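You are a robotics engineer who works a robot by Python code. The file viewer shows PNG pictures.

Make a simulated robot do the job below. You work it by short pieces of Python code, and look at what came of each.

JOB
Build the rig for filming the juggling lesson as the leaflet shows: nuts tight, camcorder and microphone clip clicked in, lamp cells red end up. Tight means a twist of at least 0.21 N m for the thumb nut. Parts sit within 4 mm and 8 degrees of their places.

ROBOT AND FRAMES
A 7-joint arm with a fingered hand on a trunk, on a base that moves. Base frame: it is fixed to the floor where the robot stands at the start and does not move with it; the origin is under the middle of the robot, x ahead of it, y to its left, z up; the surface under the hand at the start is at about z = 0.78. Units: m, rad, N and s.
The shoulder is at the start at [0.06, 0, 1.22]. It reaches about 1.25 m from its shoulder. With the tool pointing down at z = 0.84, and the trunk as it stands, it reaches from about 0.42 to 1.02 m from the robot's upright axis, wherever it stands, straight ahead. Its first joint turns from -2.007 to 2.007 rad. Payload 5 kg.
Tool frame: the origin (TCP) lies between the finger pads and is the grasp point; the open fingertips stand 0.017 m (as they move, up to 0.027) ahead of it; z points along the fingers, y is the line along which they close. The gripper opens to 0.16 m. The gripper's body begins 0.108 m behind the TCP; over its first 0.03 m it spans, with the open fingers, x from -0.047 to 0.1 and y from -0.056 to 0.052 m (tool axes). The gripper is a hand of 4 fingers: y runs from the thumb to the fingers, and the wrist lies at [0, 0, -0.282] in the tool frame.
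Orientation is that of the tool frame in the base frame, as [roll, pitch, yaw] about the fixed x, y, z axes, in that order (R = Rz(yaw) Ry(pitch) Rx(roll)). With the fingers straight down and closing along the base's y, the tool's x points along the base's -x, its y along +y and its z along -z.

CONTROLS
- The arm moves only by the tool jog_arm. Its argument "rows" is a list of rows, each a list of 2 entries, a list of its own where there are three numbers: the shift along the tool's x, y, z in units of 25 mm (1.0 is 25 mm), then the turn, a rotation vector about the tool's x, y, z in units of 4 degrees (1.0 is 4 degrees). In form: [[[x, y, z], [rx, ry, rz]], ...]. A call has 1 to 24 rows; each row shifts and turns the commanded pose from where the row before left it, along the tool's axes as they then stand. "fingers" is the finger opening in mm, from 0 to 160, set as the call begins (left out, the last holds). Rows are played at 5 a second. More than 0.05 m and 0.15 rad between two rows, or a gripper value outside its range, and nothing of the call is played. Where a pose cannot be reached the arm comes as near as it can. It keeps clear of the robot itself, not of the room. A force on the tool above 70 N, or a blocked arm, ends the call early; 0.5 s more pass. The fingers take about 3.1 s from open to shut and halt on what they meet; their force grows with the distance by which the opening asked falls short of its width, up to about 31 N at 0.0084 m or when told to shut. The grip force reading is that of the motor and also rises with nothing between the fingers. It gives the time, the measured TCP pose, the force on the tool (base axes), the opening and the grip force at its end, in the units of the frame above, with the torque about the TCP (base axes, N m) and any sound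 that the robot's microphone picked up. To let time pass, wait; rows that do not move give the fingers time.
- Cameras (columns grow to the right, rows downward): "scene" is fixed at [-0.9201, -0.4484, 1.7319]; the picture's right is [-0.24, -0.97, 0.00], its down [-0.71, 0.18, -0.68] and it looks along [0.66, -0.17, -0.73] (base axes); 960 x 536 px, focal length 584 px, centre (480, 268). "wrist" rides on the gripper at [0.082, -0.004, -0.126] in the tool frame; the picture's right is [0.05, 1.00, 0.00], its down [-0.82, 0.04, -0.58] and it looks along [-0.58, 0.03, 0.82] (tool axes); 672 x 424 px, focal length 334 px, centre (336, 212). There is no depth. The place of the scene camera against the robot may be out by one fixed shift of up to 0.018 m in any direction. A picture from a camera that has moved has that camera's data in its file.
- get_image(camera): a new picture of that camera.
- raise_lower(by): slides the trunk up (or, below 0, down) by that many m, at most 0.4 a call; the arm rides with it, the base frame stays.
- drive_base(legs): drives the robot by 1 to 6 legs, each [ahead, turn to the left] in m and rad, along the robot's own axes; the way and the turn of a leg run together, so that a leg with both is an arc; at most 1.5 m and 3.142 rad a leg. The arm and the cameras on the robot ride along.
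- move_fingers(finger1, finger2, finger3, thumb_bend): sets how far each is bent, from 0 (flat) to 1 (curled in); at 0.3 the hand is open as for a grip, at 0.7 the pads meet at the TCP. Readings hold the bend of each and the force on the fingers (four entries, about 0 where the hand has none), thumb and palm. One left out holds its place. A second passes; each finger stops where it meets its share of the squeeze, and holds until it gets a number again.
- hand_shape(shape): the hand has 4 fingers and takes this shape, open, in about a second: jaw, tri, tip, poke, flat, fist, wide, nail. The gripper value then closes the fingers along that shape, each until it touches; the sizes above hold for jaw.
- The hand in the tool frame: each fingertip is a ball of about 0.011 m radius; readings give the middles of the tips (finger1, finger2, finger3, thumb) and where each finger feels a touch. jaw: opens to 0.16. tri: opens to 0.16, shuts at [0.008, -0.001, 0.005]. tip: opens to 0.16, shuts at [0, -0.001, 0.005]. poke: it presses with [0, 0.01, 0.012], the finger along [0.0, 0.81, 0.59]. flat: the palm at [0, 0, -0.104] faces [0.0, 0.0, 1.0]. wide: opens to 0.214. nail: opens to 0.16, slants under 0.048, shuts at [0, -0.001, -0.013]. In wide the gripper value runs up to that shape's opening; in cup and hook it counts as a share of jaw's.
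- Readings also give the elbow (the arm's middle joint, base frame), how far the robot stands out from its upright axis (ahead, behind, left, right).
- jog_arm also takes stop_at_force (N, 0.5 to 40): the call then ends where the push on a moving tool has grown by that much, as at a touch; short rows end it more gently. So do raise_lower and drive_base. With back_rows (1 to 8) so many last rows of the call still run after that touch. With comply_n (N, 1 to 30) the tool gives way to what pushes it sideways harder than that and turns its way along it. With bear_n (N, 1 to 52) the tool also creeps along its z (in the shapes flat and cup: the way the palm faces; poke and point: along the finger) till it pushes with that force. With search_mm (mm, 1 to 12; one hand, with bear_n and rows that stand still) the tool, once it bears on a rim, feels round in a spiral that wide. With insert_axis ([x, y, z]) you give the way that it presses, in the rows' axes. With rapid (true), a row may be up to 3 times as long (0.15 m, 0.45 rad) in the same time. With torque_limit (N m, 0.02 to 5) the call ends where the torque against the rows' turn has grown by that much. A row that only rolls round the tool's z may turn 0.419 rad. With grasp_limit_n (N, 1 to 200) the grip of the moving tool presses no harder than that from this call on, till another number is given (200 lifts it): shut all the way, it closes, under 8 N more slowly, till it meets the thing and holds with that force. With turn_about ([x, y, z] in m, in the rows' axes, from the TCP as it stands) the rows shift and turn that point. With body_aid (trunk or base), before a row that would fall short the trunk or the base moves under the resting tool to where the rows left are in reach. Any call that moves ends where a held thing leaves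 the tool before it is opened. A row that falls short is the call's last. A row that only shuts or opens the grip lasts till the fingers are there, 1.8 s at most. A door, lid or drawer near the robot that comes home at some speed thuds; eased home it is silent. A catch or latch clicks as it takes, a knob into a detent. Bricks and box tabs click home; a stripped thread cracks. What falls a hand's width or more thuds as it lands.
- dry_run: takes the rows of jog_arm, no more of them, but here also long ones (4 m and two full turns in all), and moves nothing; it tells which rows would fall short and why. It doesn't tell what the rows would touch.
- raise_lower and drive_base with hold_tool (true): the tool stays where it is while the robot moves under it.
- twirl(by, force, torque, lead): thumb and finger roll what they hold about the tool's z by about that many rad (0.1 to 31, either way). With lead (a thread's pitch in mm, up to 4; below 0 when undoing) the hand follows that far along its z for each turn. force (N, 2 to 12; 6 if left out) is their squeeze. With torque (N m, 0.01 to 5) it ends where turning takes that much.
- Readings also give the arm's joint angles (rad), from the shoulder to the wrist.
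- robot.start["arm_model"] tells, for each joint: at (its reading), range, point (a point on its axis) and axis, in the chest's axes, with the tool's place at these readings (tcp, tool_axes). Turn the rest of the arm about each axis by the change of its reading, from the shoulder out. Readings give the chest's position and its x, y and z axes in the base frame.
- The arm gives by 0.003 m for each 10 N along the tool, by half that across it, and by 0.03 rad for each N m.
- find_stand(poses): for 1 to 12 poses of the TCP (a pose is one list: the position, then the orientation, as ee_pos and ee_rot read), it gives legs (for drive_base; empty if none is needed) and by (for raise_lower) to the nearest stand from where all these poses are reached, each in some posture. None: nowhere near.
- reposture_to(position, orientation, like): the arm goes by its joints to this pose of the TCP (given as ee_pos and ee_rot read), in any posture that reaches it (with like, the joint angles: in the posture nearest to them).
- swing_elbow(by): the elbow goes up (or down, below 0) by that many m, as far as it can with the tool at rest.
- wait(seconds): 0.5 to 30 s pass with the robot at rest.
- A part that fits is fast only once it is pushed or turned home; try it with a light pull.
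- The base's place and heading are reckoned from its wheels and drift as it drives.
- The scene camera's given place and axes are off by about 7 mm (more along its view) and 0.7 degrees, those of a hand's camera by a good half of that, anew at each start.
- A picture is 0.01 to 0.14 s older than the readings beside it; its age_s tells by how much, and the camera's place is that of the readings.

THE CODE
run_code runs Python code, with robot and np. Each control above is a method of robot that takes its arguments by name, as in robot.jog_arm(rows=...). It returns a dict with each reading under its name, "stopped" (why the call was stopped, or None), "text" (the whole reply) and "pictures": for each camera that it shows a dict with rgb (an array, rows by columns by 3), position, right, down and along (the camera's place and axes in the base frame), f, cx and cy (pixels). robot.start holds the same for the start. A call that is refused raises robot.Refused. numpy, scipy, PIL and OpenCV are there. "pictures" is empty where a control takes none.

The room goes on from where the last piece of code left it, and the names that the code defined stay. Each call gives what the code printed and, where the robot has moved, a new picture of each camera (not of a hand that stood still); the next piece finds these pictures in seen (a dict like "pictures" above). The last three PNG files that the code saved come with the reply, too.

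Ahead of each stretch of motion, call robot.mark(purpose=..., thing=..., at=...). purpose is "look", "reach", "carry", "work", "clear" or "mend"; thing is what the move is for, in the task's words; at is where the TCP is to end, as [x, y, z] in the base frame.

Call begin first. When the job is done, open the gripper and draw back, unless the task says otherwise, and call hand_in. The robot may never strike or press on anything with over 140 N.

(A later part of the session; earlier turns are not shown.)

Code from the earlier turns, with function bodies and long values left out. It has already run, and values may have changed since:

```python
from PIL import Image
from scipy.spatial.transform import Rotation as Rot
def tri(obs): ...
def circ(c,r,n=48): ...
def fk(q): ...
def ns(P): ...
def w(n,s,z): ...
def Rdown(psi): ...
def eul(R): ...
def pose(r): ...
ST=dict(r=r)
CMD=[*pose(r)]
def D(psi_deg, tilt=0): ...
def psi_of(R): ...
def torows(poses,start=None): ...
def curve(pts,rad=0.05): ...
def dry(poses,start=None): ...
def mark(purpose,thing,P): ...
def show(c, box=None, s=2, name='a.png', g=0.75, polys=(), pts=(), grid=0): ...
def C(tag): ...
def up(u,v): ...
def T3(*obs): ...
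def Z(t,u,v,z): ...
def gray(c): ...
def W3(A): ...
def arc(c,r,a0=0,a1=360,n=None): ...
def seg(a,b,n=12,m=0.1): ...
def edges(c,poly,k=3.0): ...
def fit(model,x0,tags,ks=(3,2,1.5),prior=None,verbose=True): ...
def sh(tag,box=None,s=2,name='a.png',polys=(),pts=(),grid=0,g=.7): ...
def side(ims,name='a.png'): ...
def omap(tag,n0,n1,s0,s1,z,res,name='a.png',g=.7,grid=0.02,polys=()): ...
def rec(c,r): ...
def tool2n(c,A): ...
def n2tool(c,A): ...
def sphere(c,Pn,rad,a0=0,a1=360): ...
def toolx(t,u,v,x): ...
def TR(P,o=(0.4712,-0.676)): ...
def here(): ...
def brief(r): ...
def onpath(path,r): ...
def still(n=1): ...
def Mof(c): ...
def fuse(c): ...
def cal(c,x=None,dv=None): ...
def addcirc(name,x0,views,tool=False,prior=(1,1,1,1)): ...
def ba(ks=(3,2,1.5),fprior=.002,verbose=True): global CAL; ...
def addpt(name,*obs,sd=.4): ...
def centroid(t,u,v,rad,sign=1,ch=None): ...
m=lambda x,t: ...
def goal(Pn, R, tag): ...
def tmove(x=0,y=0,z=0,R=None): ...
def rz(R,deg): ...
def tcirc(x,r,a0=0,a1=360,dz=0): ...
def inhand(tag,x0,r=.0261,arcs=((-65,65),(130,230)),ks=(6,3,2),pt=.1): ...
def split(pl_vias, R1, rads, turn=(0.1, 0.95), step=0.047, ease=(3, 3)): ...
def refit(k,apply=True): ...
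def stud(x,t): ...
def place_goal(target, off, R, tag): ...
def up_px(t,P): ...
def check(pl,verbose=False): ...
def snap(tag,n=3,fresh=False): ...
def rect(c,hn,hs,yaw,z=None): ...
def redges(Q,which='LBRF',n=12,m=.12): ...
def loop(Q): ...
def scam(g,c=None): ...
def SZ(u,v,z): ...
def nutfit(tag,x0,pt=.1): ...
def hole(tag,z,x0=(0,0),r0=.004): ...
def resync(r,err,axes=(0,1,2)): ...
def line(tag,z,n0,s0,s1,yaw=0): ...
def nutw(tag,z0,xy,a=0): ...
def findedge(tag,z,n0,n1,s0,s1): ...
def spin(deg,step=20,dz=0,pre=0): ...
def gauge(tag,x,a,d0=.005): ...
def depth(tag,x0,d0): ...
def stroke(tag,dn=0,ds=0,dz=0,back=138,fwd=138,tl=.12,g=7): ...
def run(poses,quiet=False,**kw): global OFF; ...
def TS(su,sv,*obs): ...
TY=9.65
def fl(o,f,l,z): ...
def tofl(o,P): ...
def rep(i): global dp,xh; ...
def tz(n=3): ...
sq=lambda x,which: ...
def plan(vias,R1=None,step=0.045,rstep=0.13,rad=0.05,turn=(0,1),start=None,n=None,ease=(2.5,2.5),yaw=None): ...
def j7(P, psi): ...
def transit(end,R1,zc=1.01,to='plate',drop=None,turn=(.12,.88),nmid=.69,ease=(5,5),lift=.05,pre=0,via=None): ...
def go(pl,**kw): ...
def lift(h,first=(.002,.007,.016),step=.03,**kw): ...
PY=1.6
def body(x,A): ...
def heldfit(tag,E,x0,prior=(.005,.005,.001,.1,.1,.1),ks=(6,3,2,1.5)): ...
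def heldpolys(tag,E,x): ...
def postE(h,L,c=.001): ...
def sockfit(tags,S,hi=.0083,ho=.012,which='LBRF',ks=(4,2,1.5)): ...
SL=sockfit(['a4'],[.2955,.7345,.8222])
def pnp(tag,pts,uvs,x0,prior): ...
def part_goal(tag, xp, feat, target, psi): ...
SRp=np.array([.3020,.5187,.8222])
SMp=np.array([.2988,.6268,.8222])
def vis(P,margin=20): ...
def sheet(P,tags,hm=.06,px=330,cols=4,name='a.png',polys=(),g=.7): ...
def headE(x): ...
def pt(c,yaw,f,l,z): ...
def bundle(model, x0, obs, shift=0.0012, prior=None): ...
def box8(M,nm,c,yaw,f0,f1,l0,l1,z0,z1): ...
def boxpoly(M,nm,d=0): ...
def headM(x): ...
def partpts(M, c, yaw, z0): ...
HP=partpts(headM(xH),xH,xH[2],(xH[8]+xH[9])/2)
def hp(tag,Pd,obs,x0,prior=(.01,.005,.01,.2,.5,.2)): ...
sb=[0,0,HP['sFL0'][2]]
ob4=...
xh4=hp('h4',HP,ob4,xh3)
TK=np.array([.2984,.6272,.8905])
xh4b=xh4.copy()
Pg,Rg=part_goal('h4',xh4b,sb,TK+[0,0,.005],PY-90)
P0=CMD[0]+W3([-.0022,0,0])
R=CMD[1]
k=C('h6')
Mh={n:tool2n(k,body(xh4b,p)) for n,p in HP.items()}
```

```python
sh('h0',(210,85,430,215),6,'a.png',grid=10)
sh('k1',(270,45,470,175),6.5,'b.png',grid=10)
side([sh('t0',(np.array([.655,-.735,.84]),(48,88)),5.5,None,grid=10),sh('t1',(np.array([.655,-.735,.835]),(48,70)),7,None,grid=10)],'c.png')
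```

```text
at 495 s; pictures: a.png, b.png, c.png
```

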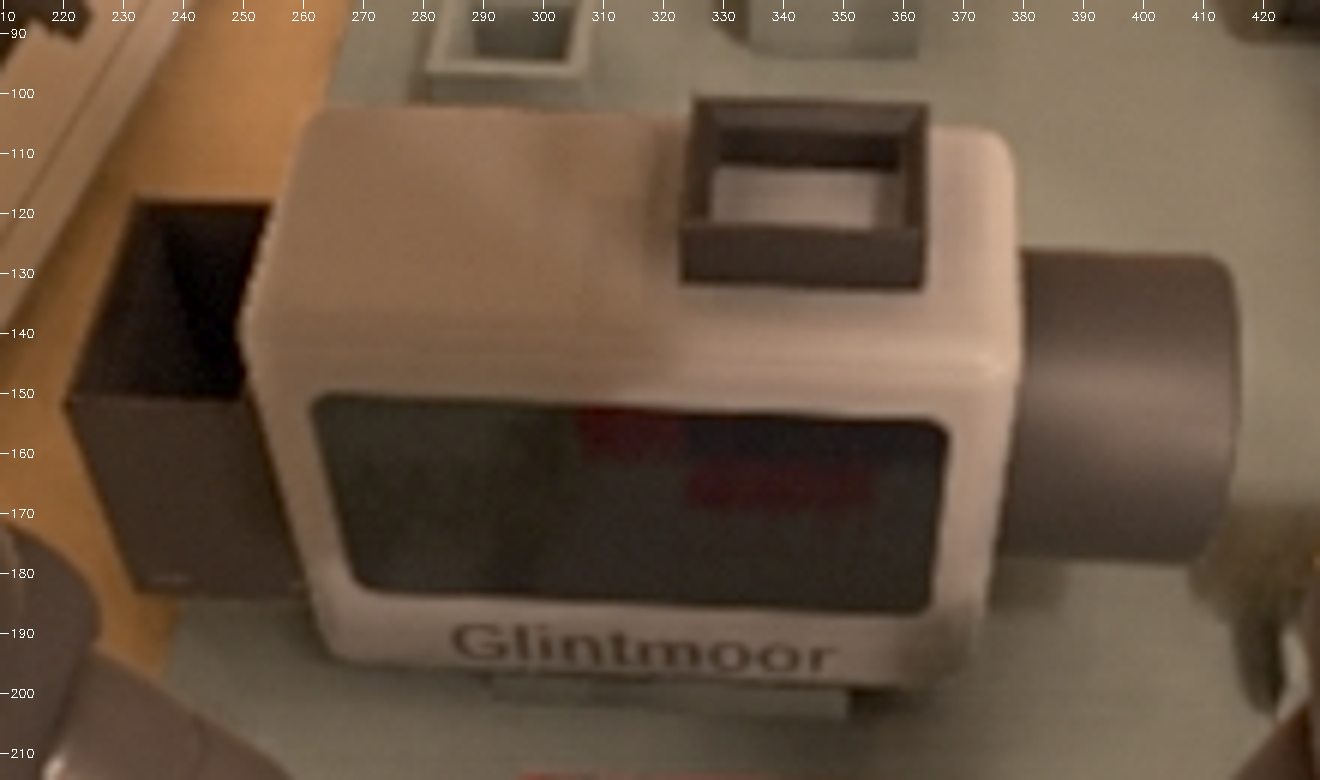

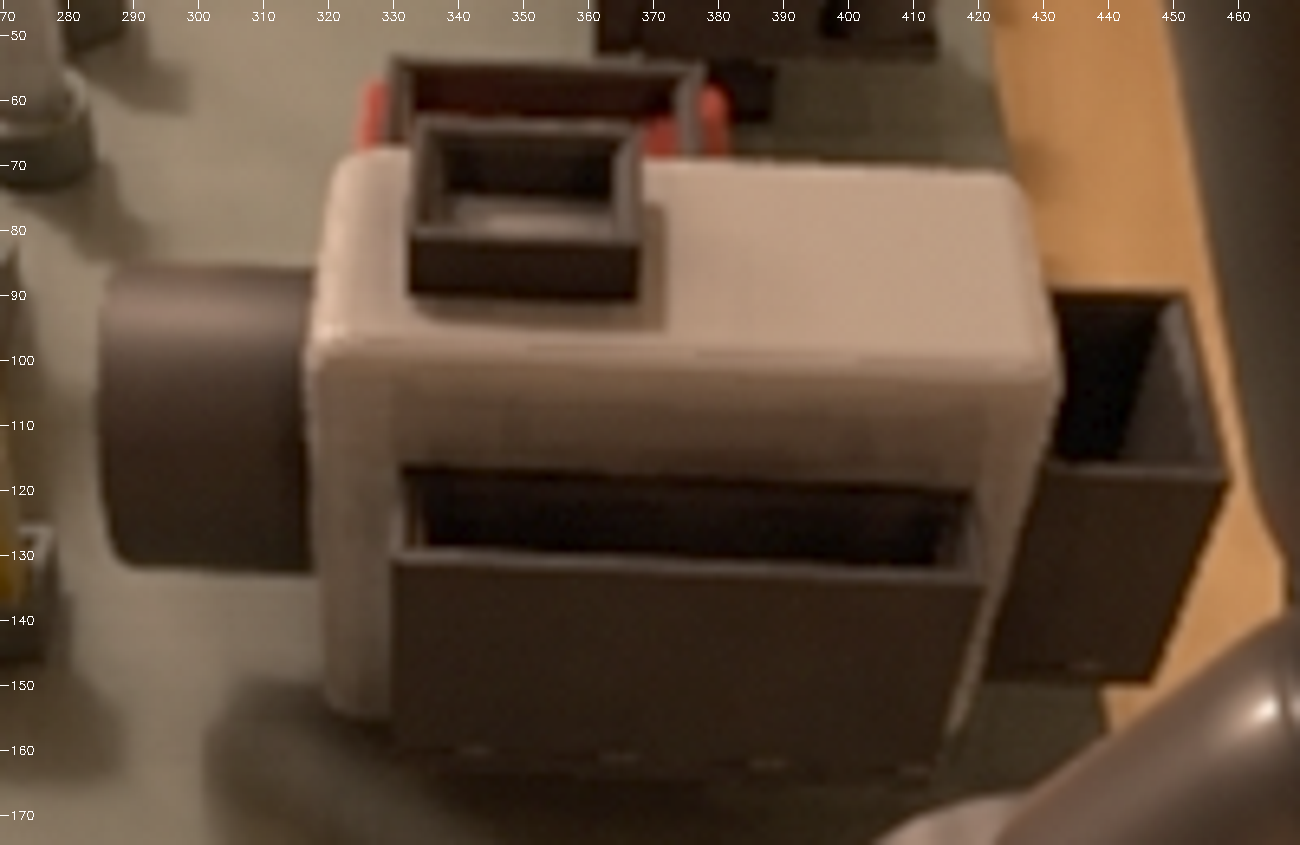

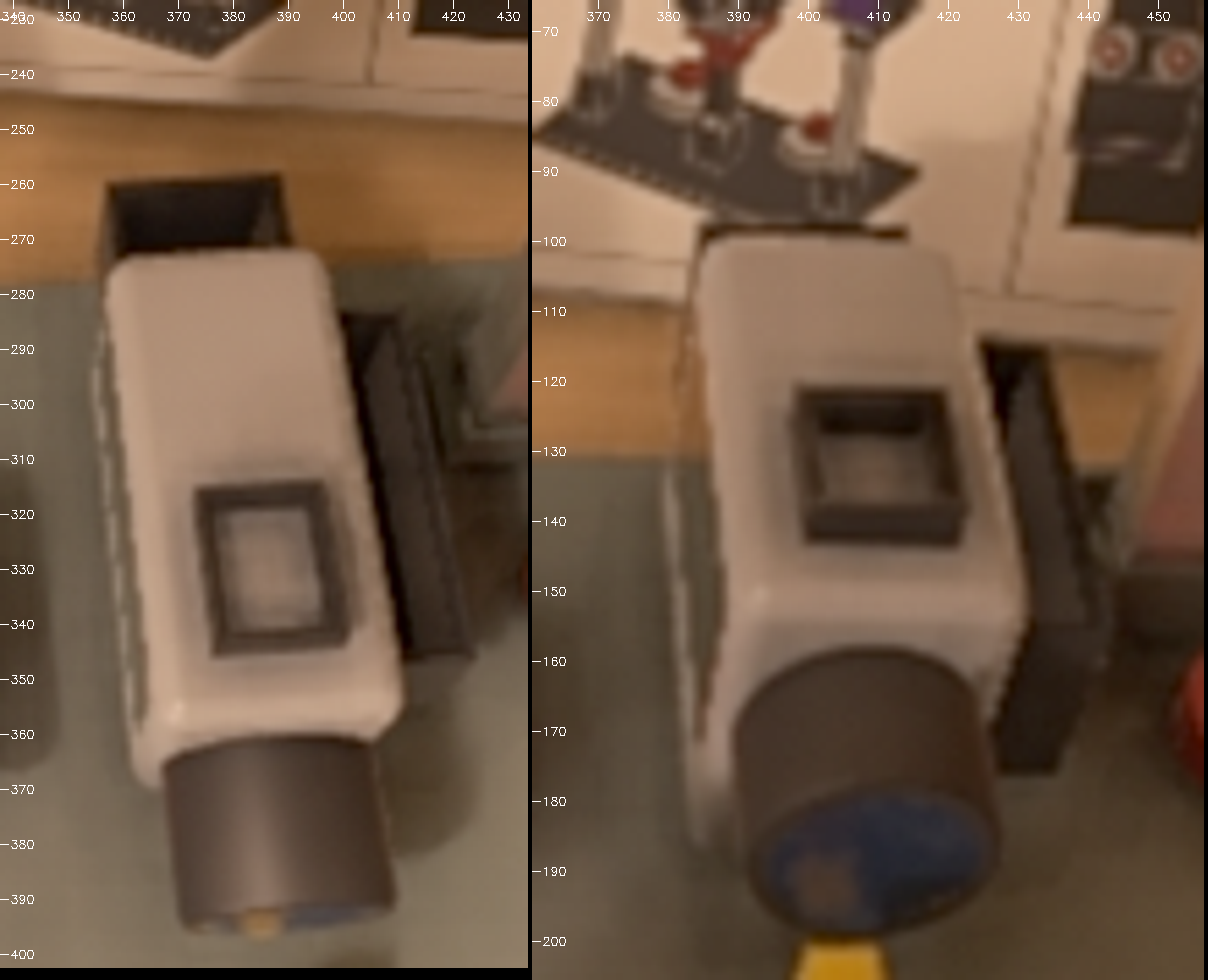

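```python
def camM(x):
    # x: cx,cy,yaw, shoe f,hf,hl,z1, body z1,hf,hl, bat f1,hl,z0,z1, cas f0,f1,l,z0,z1
    M={}; c=x; y=x[2]
    box8(M,'s',c,y,x[3]-x[4],x[3]+x[4],-x[5],x[5],x[7],x[6])
    box8(M,'y',c,y,-x[8],x[8],-x[9],x[9],.7945,x[7])
    box8(M,'b',c,y,x[8],x[10],-x[11],x[11],x[12],x[13])
    box8(M,'c',c,y,x[14],x[15],x[16],-x[9],x[17],x[18])
    return M
obsC=[('h0','sBR1',325,100.5),('h0','sFR1',364.3,101.5),('h0','sBL1',322.7,121.5),('h0','sFL1',364,122.7),('h0','sBL0',323,131.7),('h0','sFL0',363.3,132.7),
('h0','bBR1',232,117.7),('h0','bBL1',220.3,150.5),('h0','bBL0',232,183.3),
('k1','sFL1',333,62),('k1','sBL1',367.5,63.2),('k1','sFR1',332.3,81),('k1','sBR1',368,82.5),('k1','sFR0',332.5,89.8),('k1','sBR0',367.5,91),
('k1','bBL1',452,89.5),('k1','bBR1',458.3,118),('k1','bBR0',446.3,149.3),('k1','bFR1',429.3,117.3),
('k1','cFL1',331,116),('k1','cBL1',419,120),('k1','cFR1',329.7,130.7),('k1','cBR1',421,134.5),('k1','cFR0',329.5,160),('k1','cBR0',413,163.7),
('t0','sBL1',372.8,314.5),('t0','sBR1',397,313.5),('t0','sFL1',376,343),('t0','sFR1',401.5,341.7),('t0','bBL1',356.7,259.8),('t0','bBR1',388.5,258),('t0','cBR1',409.7,283.3),('t0','cFR1',423.8,345.5),
('t1','sBL1',397.7,120.5),('t1','sBR1',420,121),('t1','sFL1',399.5,137.7),('t1','sFR1',423,138),('t1','sFL0',399.5,143),('t1','sFR0',422,143.5),('t1','cBR1',434,114.7),('t1','cFR1',442,154.5),('t1','cFR0',435.5,176),
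('h0','yFL1',380,144),('h0','yBL1',248.5,138.5),('k1','yFR1',316,98),('k1','yBR1',433.5,101.5)]
x0=[.657,-.735,TY,-.02,.014,.012,.864,.855,.043,.021,.064,.018,.80,.838,-.034,.034,-.035,.80,.835]
xC,dC=bundle(camM,x0,obsC)
M=camM(xC)
side([sh('h0',(210,85,430,215),3.3,None,polys=sum([boxpoly(M,q,dC['h0']) for q in 'sybc'],[])),sh('k1',(270,45,470,175),3.3,None,polys=sum([boxpoly(M,q,dC['k1']) for q in 'sybc'],[]))])
print(tofl(xC,Z('h0',292,201.5,.7868-.0013)),tofl(xC,Z('h0',350.7,204.5,.7868-.0013)))
```

```text
x [ 0.6533 -0.7303 10.0267 -0.0182  0.0129  0.0114  0.8623  0.8548  0.0419  0.0209  0.0648  0.0177  0.8061  0.8391 -0.0312  0.0347 -0.0369  0.8077  0.8386] 
sd [0.0007 0.0006 0.1166 0.0002 0.0001 0.0001 0.0009 0.0009 0.0002 0.0003 0.0003 0.0002 0.0011 0.001  0.0003 0.0003 0.0003 0.0011 0.001 ] 
shifts {'h0': [1.1, -0.4, 0.5], 'k1': [-1.2, -1.0, 0.5], 't0': [0.3, 0.6, -0.5], 't1': [-0.2, 0.8, -0.5]} rms px 0.45
[0.0223 0.0168 0.7855] [-0.0253  0.0169  0.7855]
at 495 s; pictures: a.png
```

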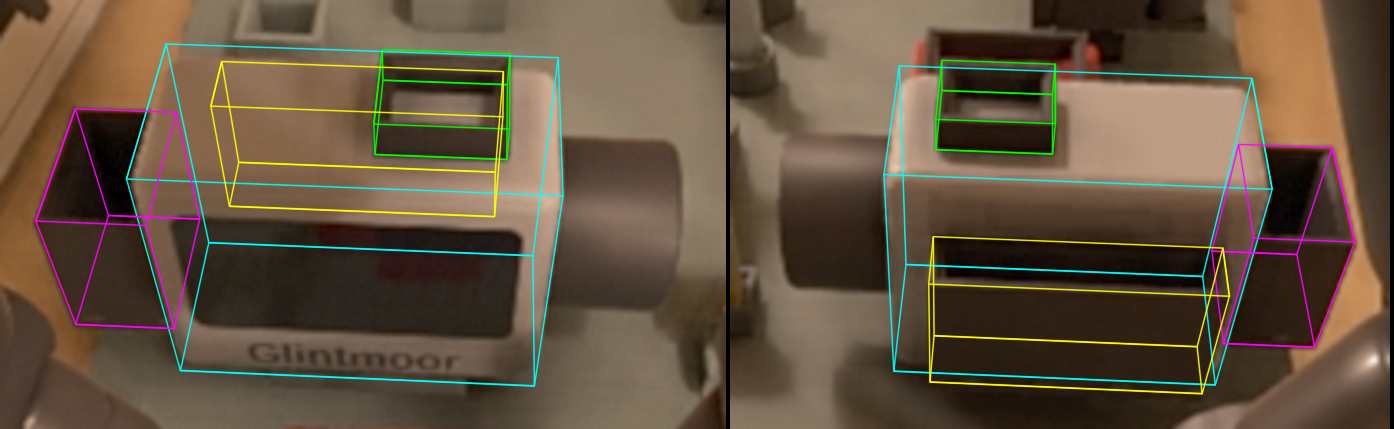

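```python
k=C('h7')
xh7=hp('h7',HP,[(n,u,v) for n,u,v in ob4],xh4) if False else None
r=robot.hand_shape(shape='jaw'); ST['r']=r; brief(r)
g=pt(xC,xC[2],-.002,-.008,.895); end=W3(g); R1=D(xC[2])
mark('reach','camcorder',end)
pl=transit(end,R1,zc=1.03,to='tray',drop=.06,lift=.07,turn=(.14,.88))
r=go(pl,fingers=74,grasp_limit_n=200)
snap('c0')
M=camM(xC)
sh('c0',(np.r_[xC[:2],.84],(110,110)),4.5,'a.png',polys=sum([boxpoly(M,q) for q in 'sybc'],[]),grid=10)
```

```text
t495.7 nsz [0.2962 0.6439 0.9004] psi -88.5 err [ 0.4  0.6 -5. ] rot [ 2.  1. -1.] F [ 0.8 -0.1  0.2] T [ 0.02 -0.01  0.03] gap 0.1596 grip 0.0 ff [0.1, 0.1, 0.0, 0.0, 0.1, 0.0]
yaw 99, j7 92 -> -158
t503.0 nsz [ 0.6514 -0.7392  0.8892] psi 9.8 err [-1.3 -0.7 -5.8] rot [4. 0. 4.] F [-0.9 -0.3 -0.5] T [-0.01  0.02  0.02] gap 0.0743 grip 0.0 ff [0.0, 0.1, 0.1, 0.0, 0.0, 0.1]
   joints [1.229, 0.942, 0.267, 1.489, -0.325, 0.75, -2.525]
at 503 s; pictures: scene, wrist, a.png
```

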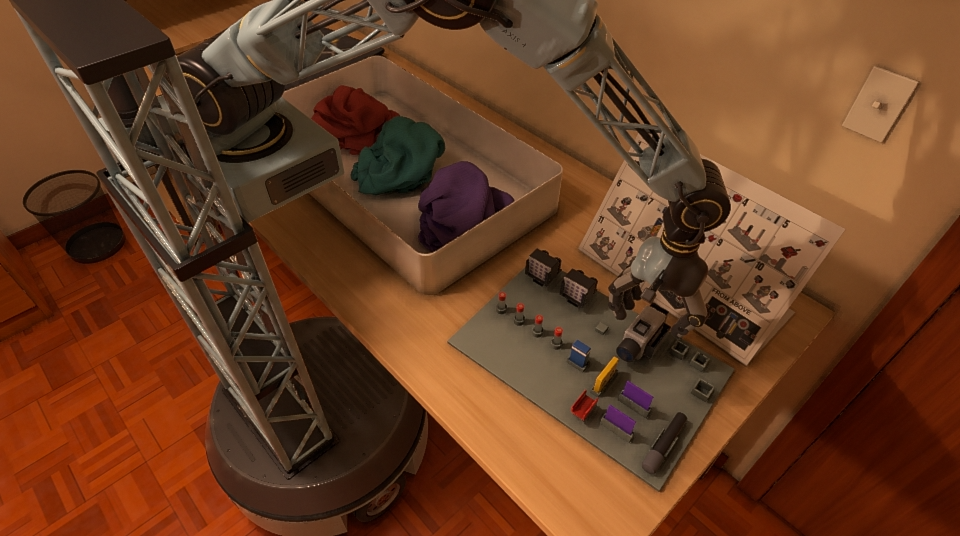

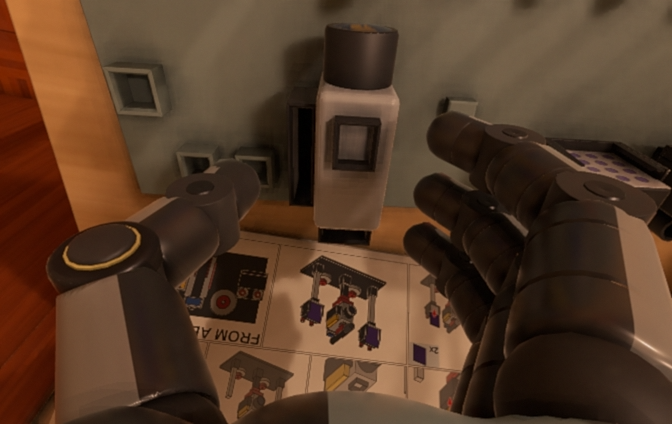

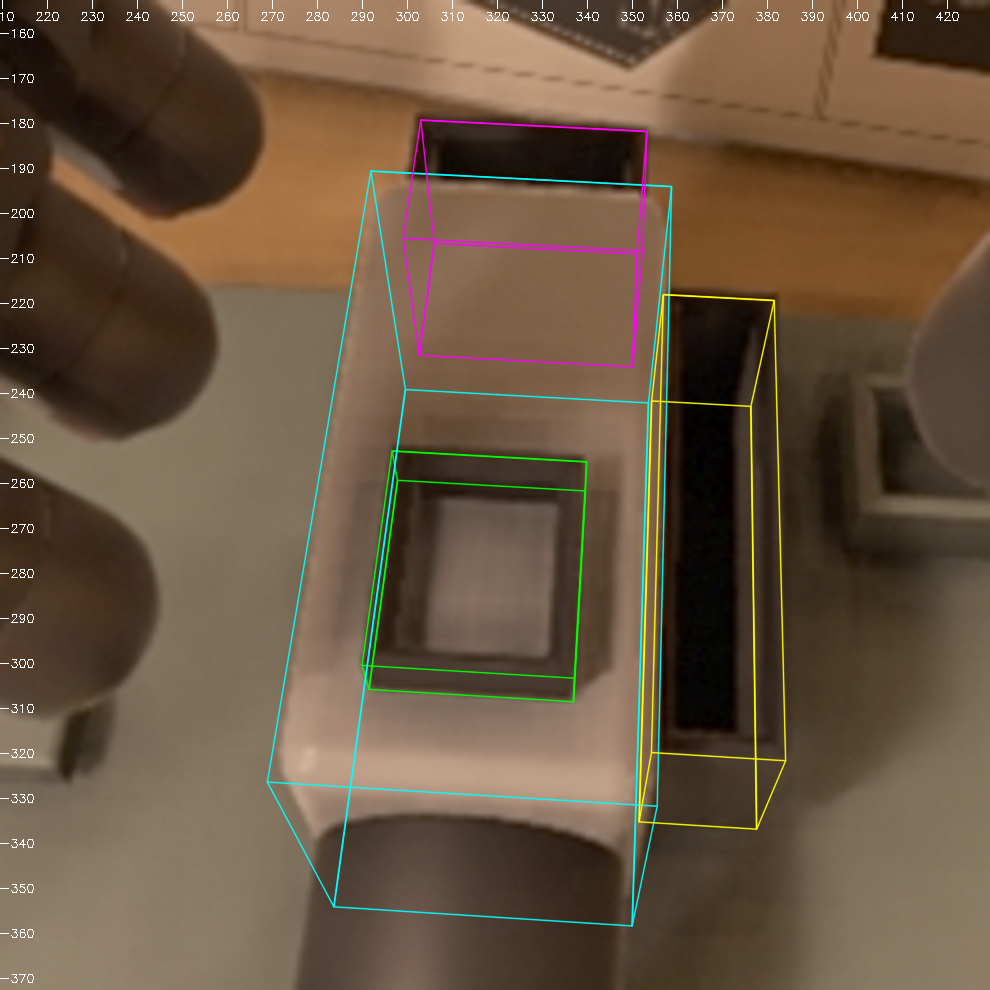

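```python
Rg0=D(xC[2])@Rot.from_rotvec([-.02,0,0]).as_matrix()
Pg,Rg=place_goal(pt(xC,xC[2],0,-.008,.8245),[0,-.0008,.005],Rg0,'c0')
mark('reach','camcorder',Pg)
r=run(plan([Pg+[0,0,.03],Pg],Rg,step=.02,rad=.015,turn=(0,.5)))
snap('c1')
k=C('c1'); print(n2tool(k,pt(xC,xC[2],0,.021,.8245)),n2tool(k,pt(xC,xC[2],0,-.0369,.8245)))
sh('c1',(np.r_[xC[:2],.84],(130,130)),3.8,'a.png',polys=sum([boxpoly(M,q) for q in 'sybc'],[]),grid=10)
```

```text
t504.4 nsz [ 0.6536 -0.7365  0.8289] psi 9.8 err [-2.4  0.3 -6.3] rot [-5.  1.  7.] F [-0.9 -0.6 -0.4] T [-0.   -0.01 -0.01] gap 0.0743 grip 0.0 ff [0.0, 0.0, 0.0, 0.0, 0.0, 0.0]
[-0.0001  0.0271  0.0052] [-0.0003 -0.0308  0.0036]
at 504 s; pictures: scene, wrist, a.png
```

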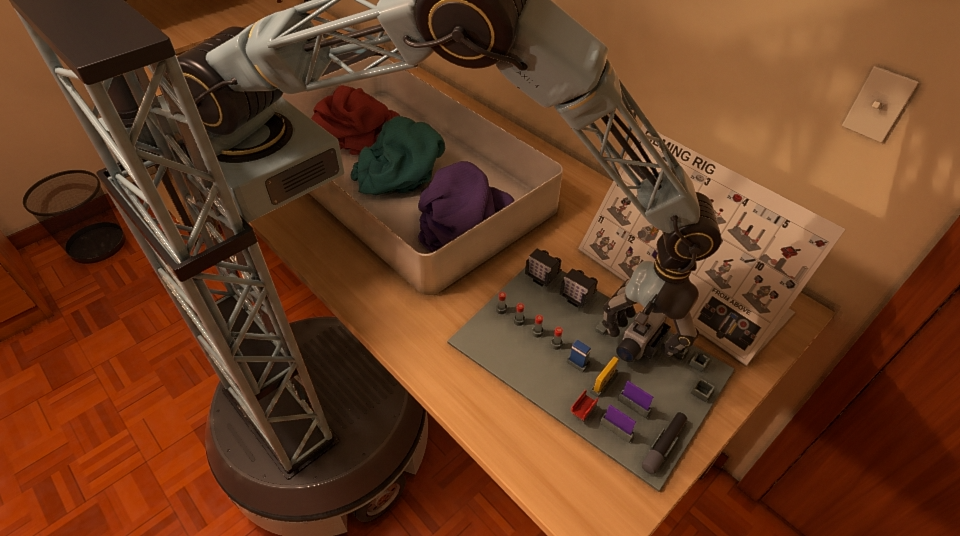

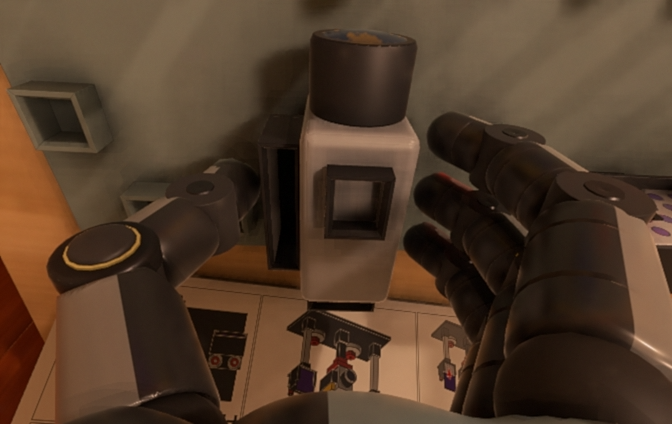

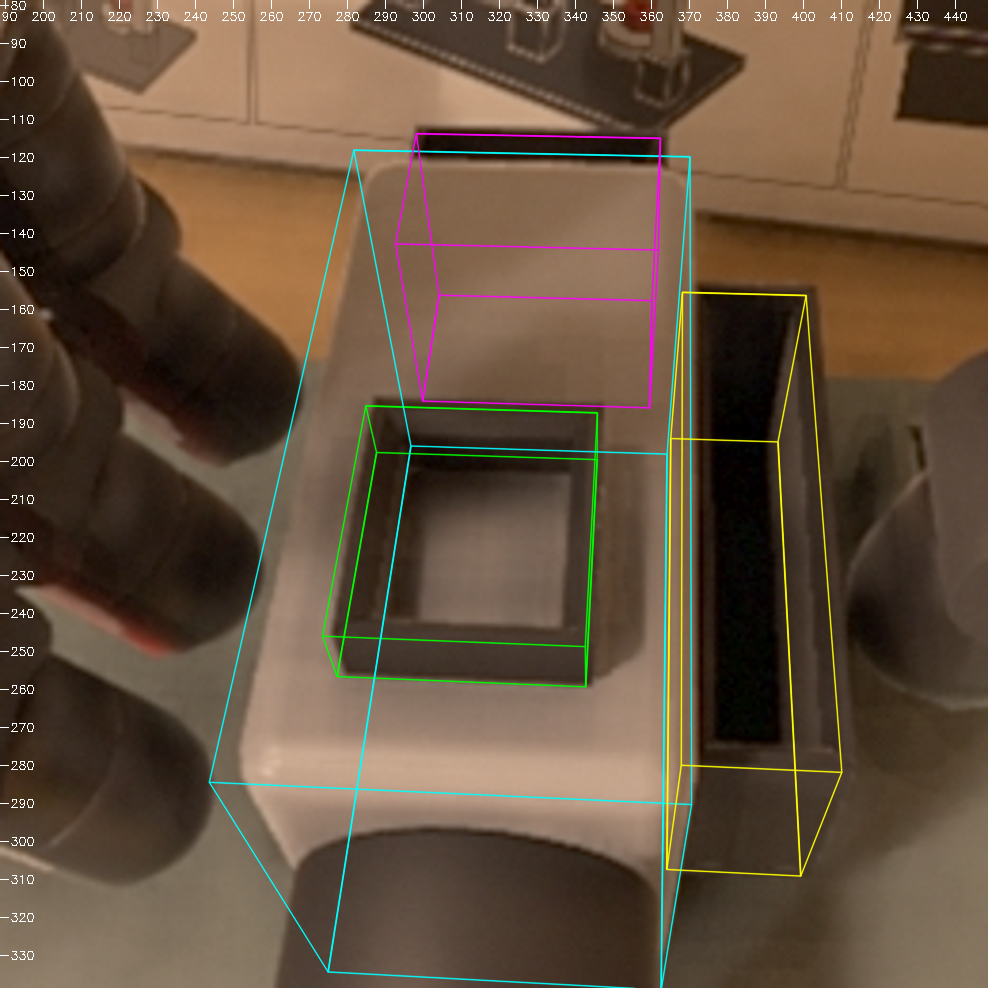

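```python
mark('carry','camcorder',CMD[0]+[0,0,.06])
r=run([(tmove(0,-.0018,0),CMD[1])]*4,fingers=0)
snap('c2')
assert r['grip_force']>22
r=lift(.05)
snap('c3')
side([sh(t,(240,100,430,400),3.5,None,grid=10) for t in ('c2','c3')])
im=Image.fromarray(robot.get_image(camera='scene')['pictures']['scene']['rgb']).crop((580,260,720,380)).resize((980,840),Image.BICUBIC); im.save('b.png')
```

```text
t505.7 nsz [ 0.6554 -0.7361  0.8284] psi 9.8 err [-0.9  2.4 -6.8] rot [-5.  1.  7.] F [-0.5  0.1 -0.4] T [-0.02  0.    0.  ] gap 0.0553 grip 30.7 ff [1.6, 1.7, 1.7, 0.0, 5.2, 0.0]
   > mean force: [-0.1, 0.27, 0.0]
   > touch: [[0.03, 0.0257, 0.006], [0.0001, 0.0259, 0.0052], [-0.03, 0.026, 0.0057], [0.0002, -0.0325, 0.0059]]
t507.2 nsz [ 0.6556 -0.7379  0.8791] psi 9.9 err [-0.7  0.7 -6.1] rot [-0.  1.  6.] F [ 0.3  0.2 -3.2] T [-0.01 -0.04  0.04] gap 0.0537 grip 30.9 ff [9.2, 9.8, 9.6, 0.1, 28.5, 0.0]
   > touch: [[0.0303, 0.0282, 0.006], [-0.0002, 0.0285, 0.0065], [-0.029, 0.0284, 0.0059], [-0.0008, -0.031, 0.0043]]
at 507 s; pictures: scene, wrist, a.png, b.png
```

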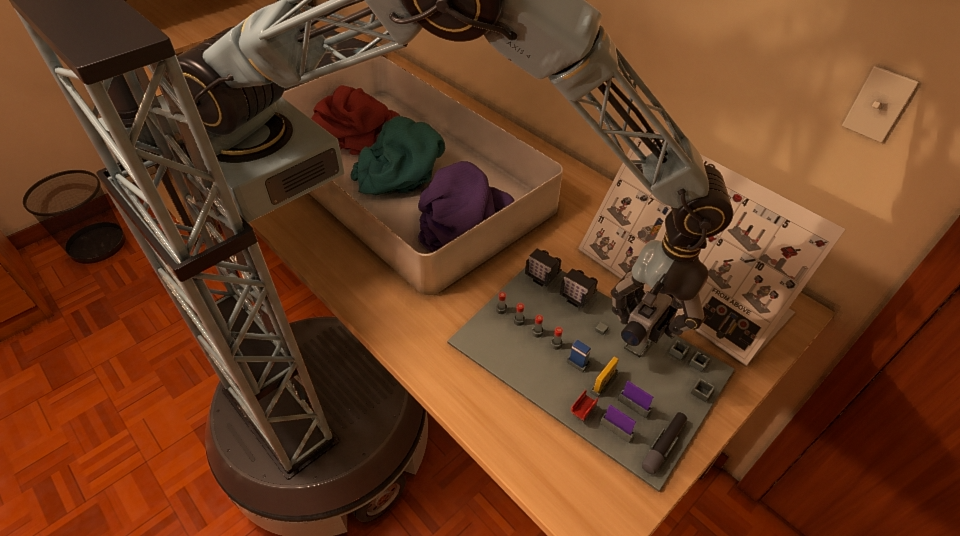

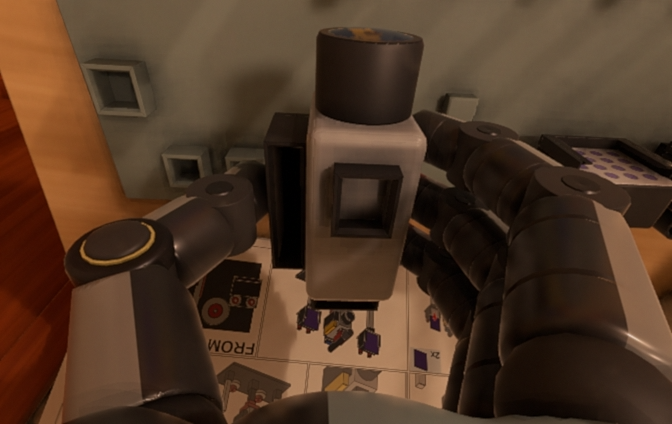

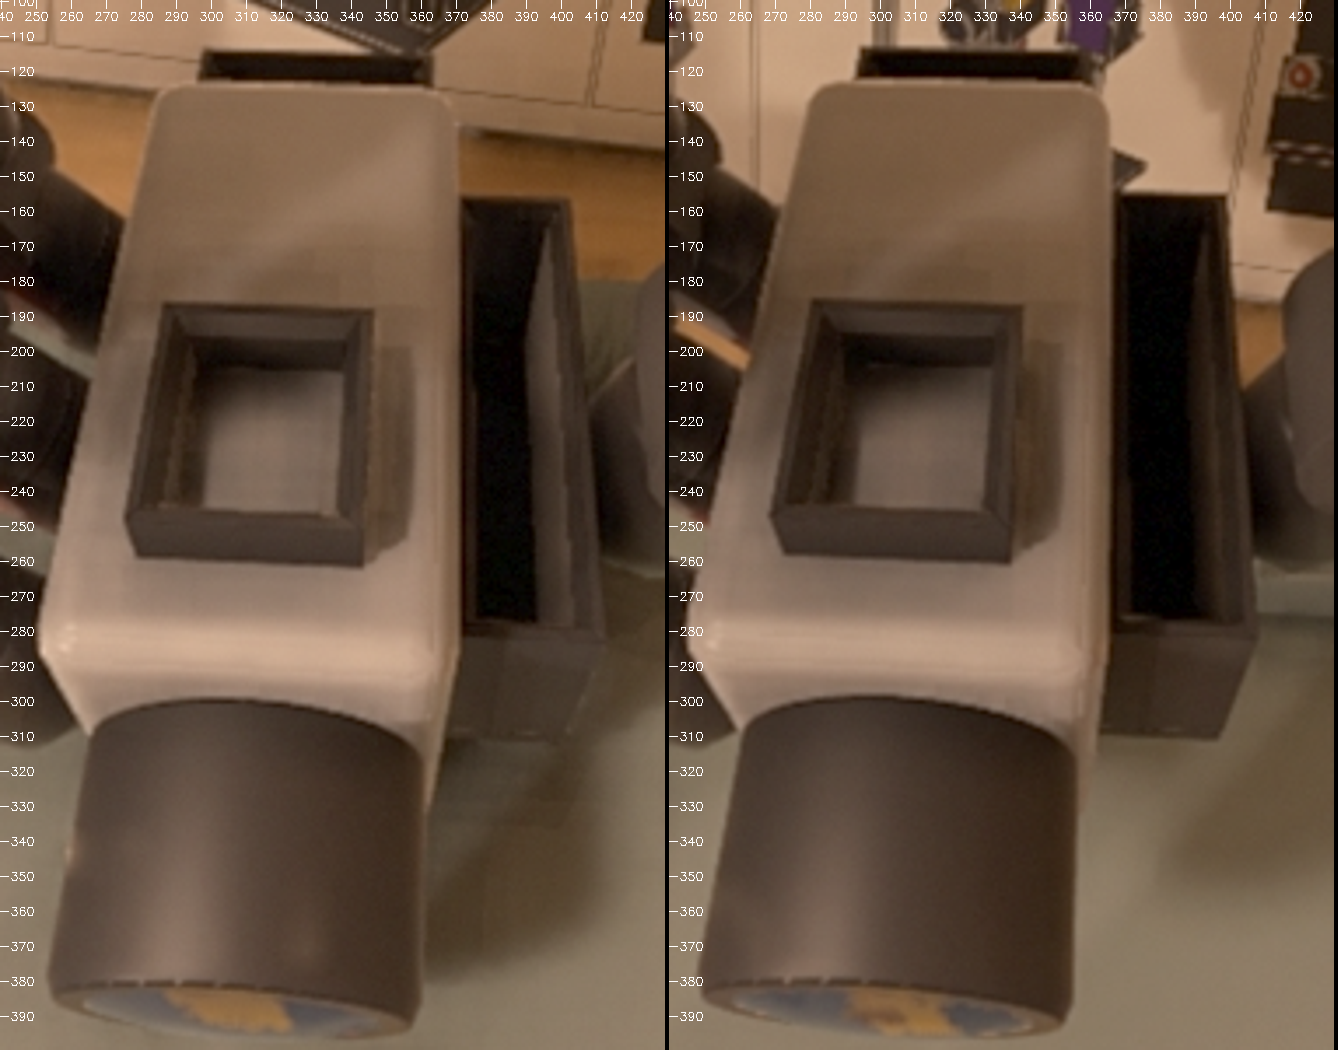

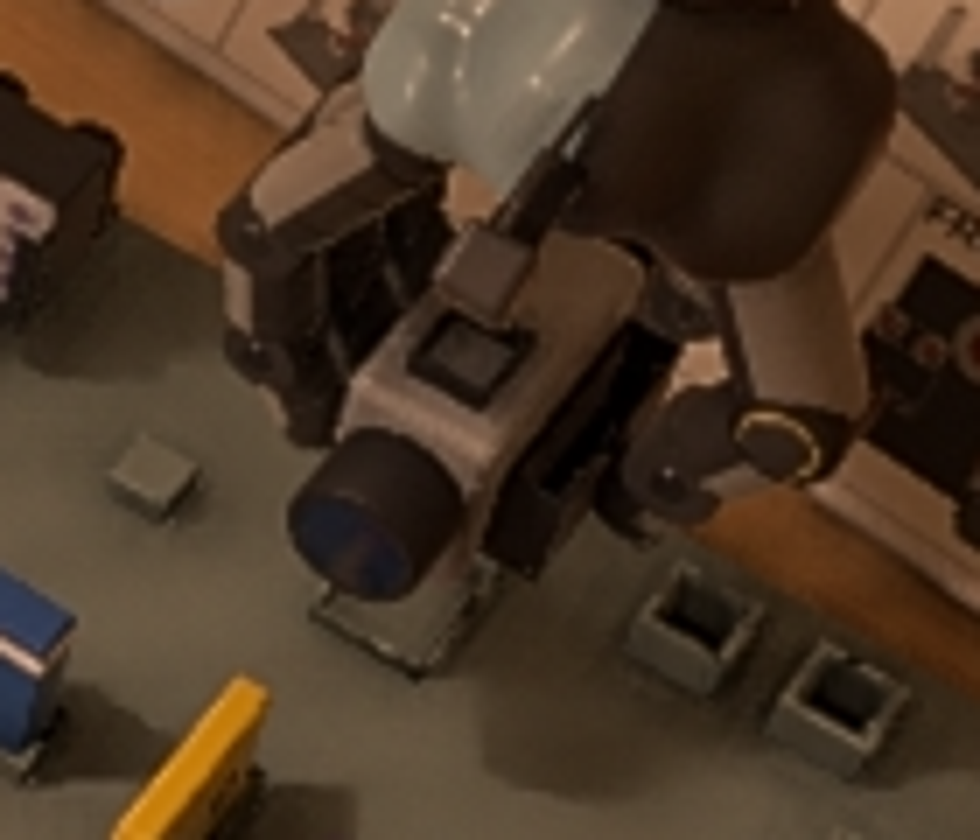

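```python
sh('h1',(200,15,450,170),5.5,'a.png',grid=10,g=.55)
sh('h0',(250,170,390,215),9,'b.png',grid=10,g=.55)
def onl(tag,u,v,c,yaw,l,d=np.zeros(3)):
    k=C(tag); o=ns(k['position'])-d; p=Z(tag,u,v,.8)-d; a=np.radians(yaw); L=np.array([-np.sin(a),np.cos(a),0]); F=np.array([np.cos(a),np.sin(a),0]); c3=np.r_[c[:2],0]
    t=(l-(o-c3)@L)/((p-o)@L); q=o+t*(p-o); return np.array([(q-c3)@F,l,q[2]])
for uv in [(261,150),(368,154.5),(268,183),(365,187),(264,195),(372,199)]: print(onl('h0',*uv,xC,xC[2],.021,dC['h0']))
for uv in [(292,201.5),(350.7,204.5)]: print(onl('h0',*uv,xC,xC[2],.0175,dC['h0']))
```

```text
[0.0352 0.021  0.8454]
[-0.0351  0.021   0.8451]
[0.036  0.021  0.8117]
[-0.0356  0.021   0.8118]
[0.0416 0.021  0.7969]
[-0.042   0.021   0.7978]
[0.0214 0.0175 0.7853]
[-0.0261  0.0175  0.7847]
at 507 s; pictures: a.png, b.png
```

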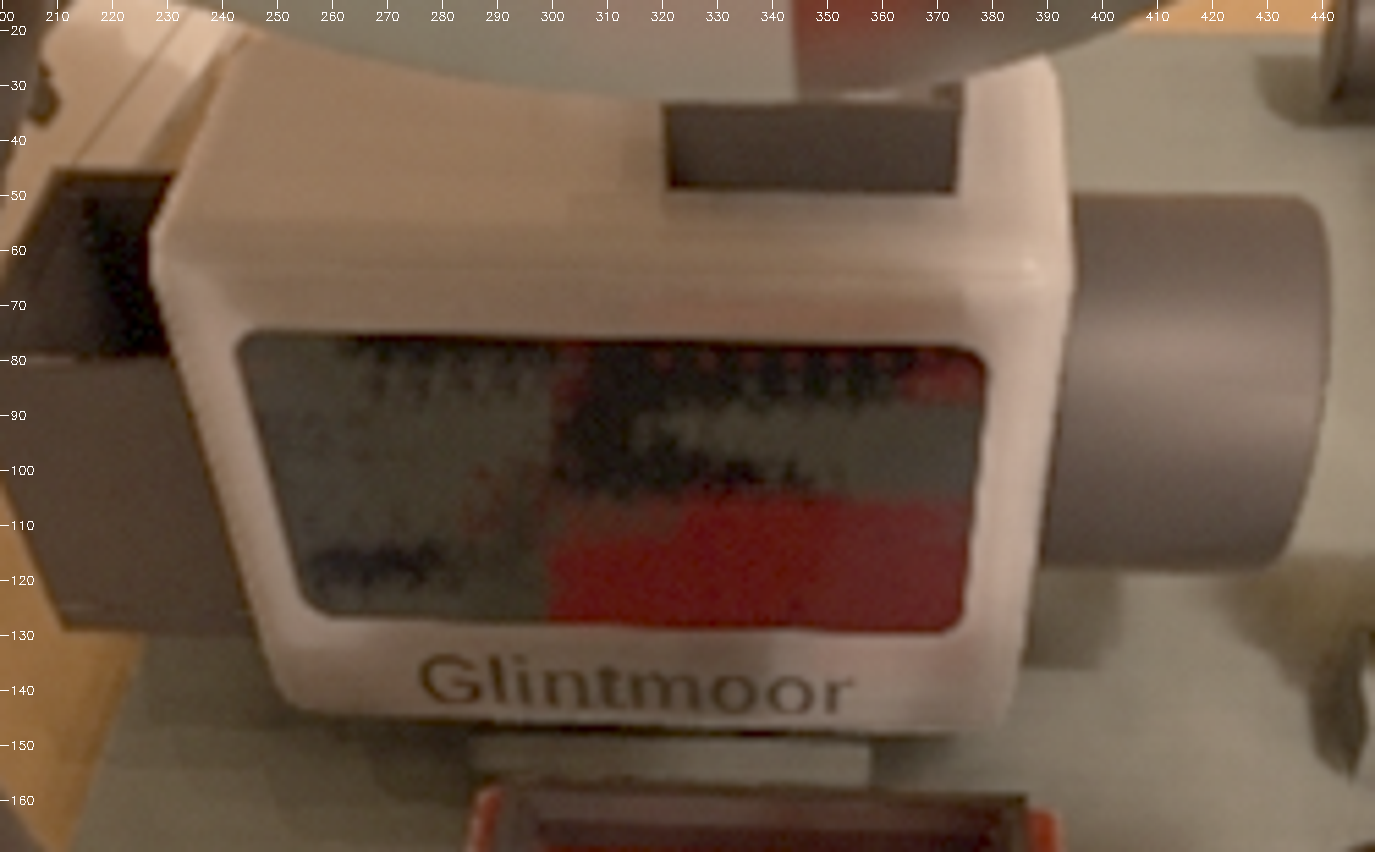

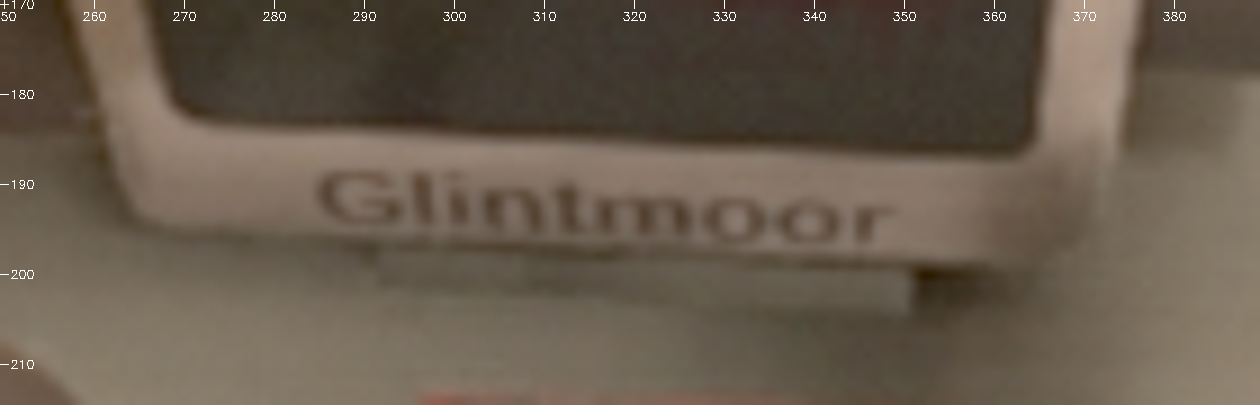

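```python
obc2=[('sBL1',286.3,185.3),('sBR1',346.5,187.7),('sFL1',275,246.5),('sFR1',343.7,249.3),('sFL0',277.7,258.3),('sFR0',343.5,261.3),('bBL1',296.5,113.5),('bBR1',363.3,115.3),('cBR1',402.7,156.3),('cFR1',412.3,281),('cFR0',401.5,311.3)]
obsC+=[('c2',)+o for o in obc2]
xC,dC=bundle(camM,xC,obsC)
CP=partpts(camM(xC),xC,xC[2],xC[7])   # origin: middle of the body's top
obc3=[('sBL1',280.5,184.7),('sBR1',340.7,187),('sFL1',268.7,245.7),('sFR1',337.8,248.5),('sFL0',272,257.5),('sFR0',337.7,260.7),('bBL1',293.7,112.7),('bBR1',360.5,114.3),('cBR1',399.3,155),('cFR1',407.8,279.7),('cFR0',396.7,310.8)]
xc2=hp('c2',CP,obc2,[0,.005,-.025,0,0,np.pi/2],(.01,.01,.01,.1,.1,.1))
xc3=hp('c3',CP,obc3,xc2,(.01,.01,.01,.1,.1,.1))
ft=[0,-.002,.069]
print(body(xc2,ft),body(xc3,ft), tool2n(C('c2'),body(xc2,ft)))
print(Rot.from_matrix(Rot.from_rotvec(xc3[3:]).as_matrix()@Rot.from_rotvec([0,0,-np.pi/2]).as_matrix()).as_rotvec())
```

```text
x [ 0.6533 -0.7305 10.1509 -0.0182  0.0129  0.0113  0.8625  0.8547  0.0419  0.0209  0.0647  0.018   0.8066  0.8393 -0.0311  0.0345 -0.0371  0.8077  0.839 ] 
sd [0.0006 0.0006 0.0785 0.0002 0.0001 0.0001 0.0008 0.0008 0.0002 0.0003 0.0003 0.0002 0.001  0.0008 0.0002 0.0003 0.0002 0.001  0.0008] 
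shifts {'c2': [-0.0, -0.8, 0.5], 'h0': [1.1, -0.3, 0.3], 'k1': [-1.1, -0.9, 0.5], 't0': [0.3, 0.9, -0.6], 't1': [-0.2, 1.1, -0.7]} rms px 0.50
pnp [ 0.0008  0.0065 -0.0265  0.0241 -0.0166  1.5634] [ 0.7 -0.2 -0.1  0.5  0.6 -0.4 -0.2 -0.2 -0.5  0.3 -0.4  0.8 -0.8 -0.4  0.1  0.2  0.6 -0.  -0.5 -1.4  0.4  0.8]
pnp [ 0.0007  0.0085 -0.0268  0.0249 -0.0221  1.5659] [ 0.3  0.  -0.6  0.6  0.5 -0.4  0.3 -0.2 -0.4  0.3 -0.3  1.  -0.5 -0.3  0.4  0.2  0.7 -0.3  0.1 -2.  -0.5  1.1]
[0.0032 0.0047 0.0424] [0.0029 0.0064 0.0422] [ 0.6509 -0.7316  0.7865]
[ 0.0299  0.0018 -0.0047]
at 507 s; pictures: none, as the robot has not moved
```

```python
FH=np.array([.2984,.6270,.9025])   # floor of the pan head's frame
Pg,Rg=part_goal('c3',xc3,ft,FH+[0,0,.022],PY-90)
print(ns(Pg))
mark('carry','camcorder',Pg)
r=go(transit(Pg,Rg,zc=1.045,to='plate',drop=.06,lift=.02))
snap('c4')
k=C('c4'); Mh={n:tool2n(k,body(xc3,p)) for n,p in CP.items()}
print(tool2n(k,body(xc3,ft)))
TA=np.array([.2965,.7347,.940]); TB=np.array([.3020,.5187,.940])
sh('c4',None,2,'a.png',polys=boxpoly(Mh,'s')+boxpoly(Mh,'c')+[loop(rect(SL,.012,.012,PY)),loop(rect(SRp,.012,.012,PY)),loop(rect(FH,.0276,.0236,PY)),loop(rect(TB,.008,.008,PY))],grid=20)
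```

```text
[0.3016 0.6188 0.9728]
yaw -9, j7 -145 -> -6
t513.8 nsz [0.304  0.6196 0.964 ] psi 1.6 err [ 2.4  0.8 -8.8] rot [1. 6. 1.] F [-0.2  0.8 -4.3] T [0.   0.01 0.02] gap 0.0533 grip 31.2 ff [9.0, 9.6, 9.5, 0.0, 28.1, 0.0]
   > touch: [[0.0302, 0.0277, 0.0055], [0.0008, 0.028, 0.0058], [-0.0311, 0.0277, 0.0057], [-0.0004, -0.0309, 0.0028]]
   joints [-1.112, 0.789, 0.461, 1.677, -0.466, 0.757, 0.237]
[0.3002 0.6266 0.9222]
at 514 s; pictures: scene, wrist, a.png
```

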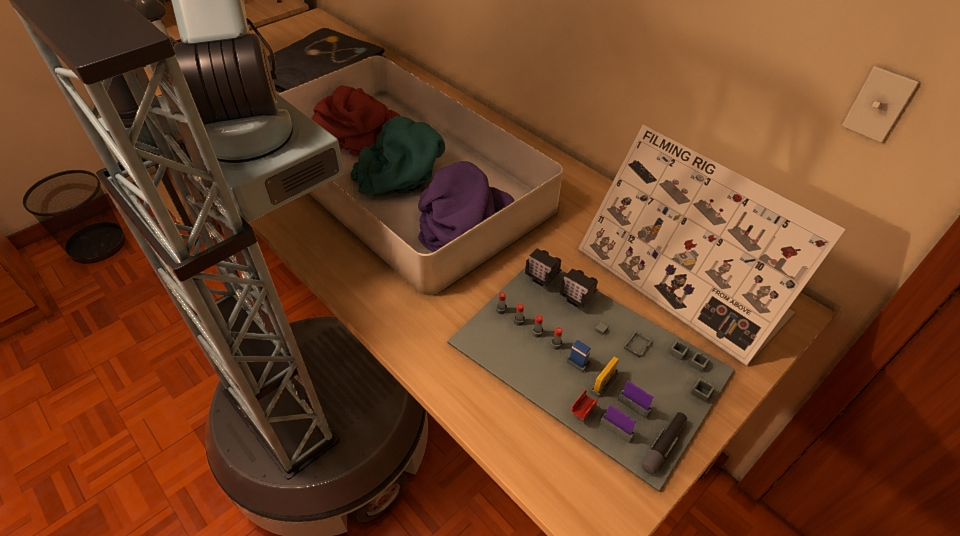

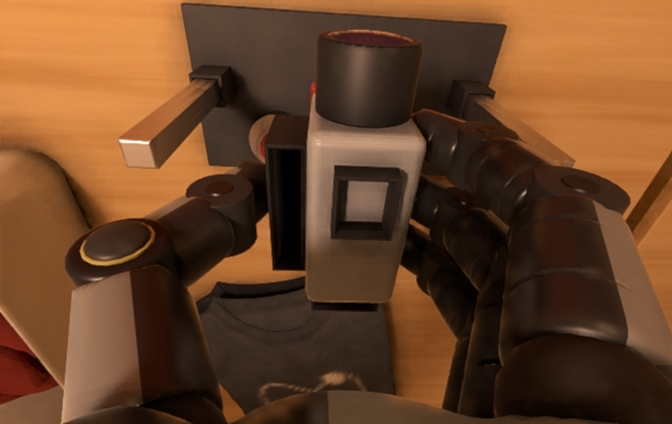

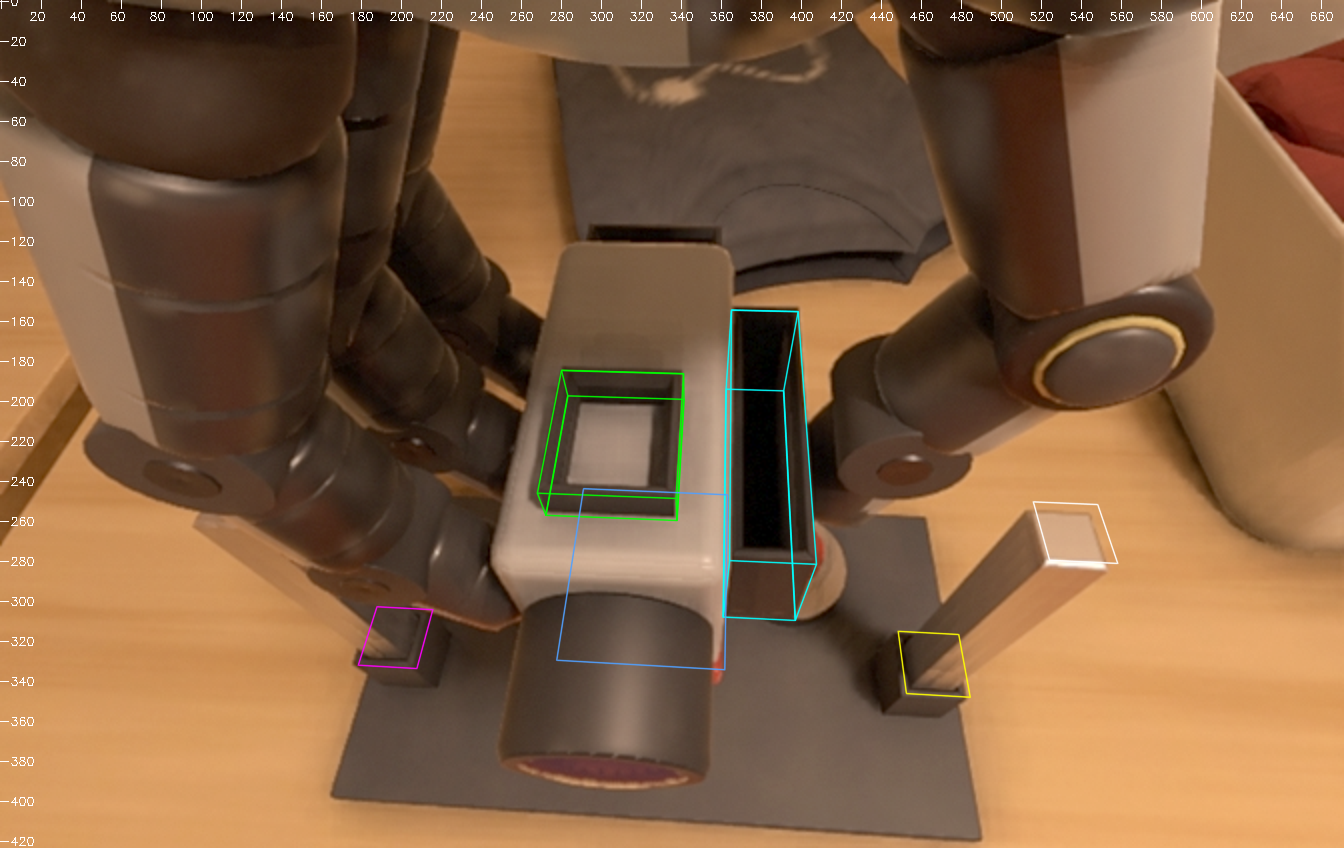

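```python
PHs=lambda c:boxpoly(box8({},'p',c,PY,-.0276,.0276,-.0236,.0236,.8905,.9025),'p')
a=sh('c4',(340,310,380,355),14,None,polys=PHs(FH),grid=5,g=.6)
b=sh('c4',(430,305,495,365),10,None,polys=boxpoly(box8({},'p',SRp,PY,-.012,.012,-.012,.012,.7895,.8222),'p'),grid=5,g=.6)
side([a,b],'a.png')
a=sh('c4',(165,295,230,350),10,None,polys=boxpoly(box8({},'p',SL,PY,-.012,.012,-.012,.012,.7895,.8222),'p'),grid=5,g=.6)
b=sh('c4',(255,105,420,320),4.5,None,grid=10,g=.6)
side([a,b],'b.png')
```

```text
at 514 s; pictures: a.png, b.png
```

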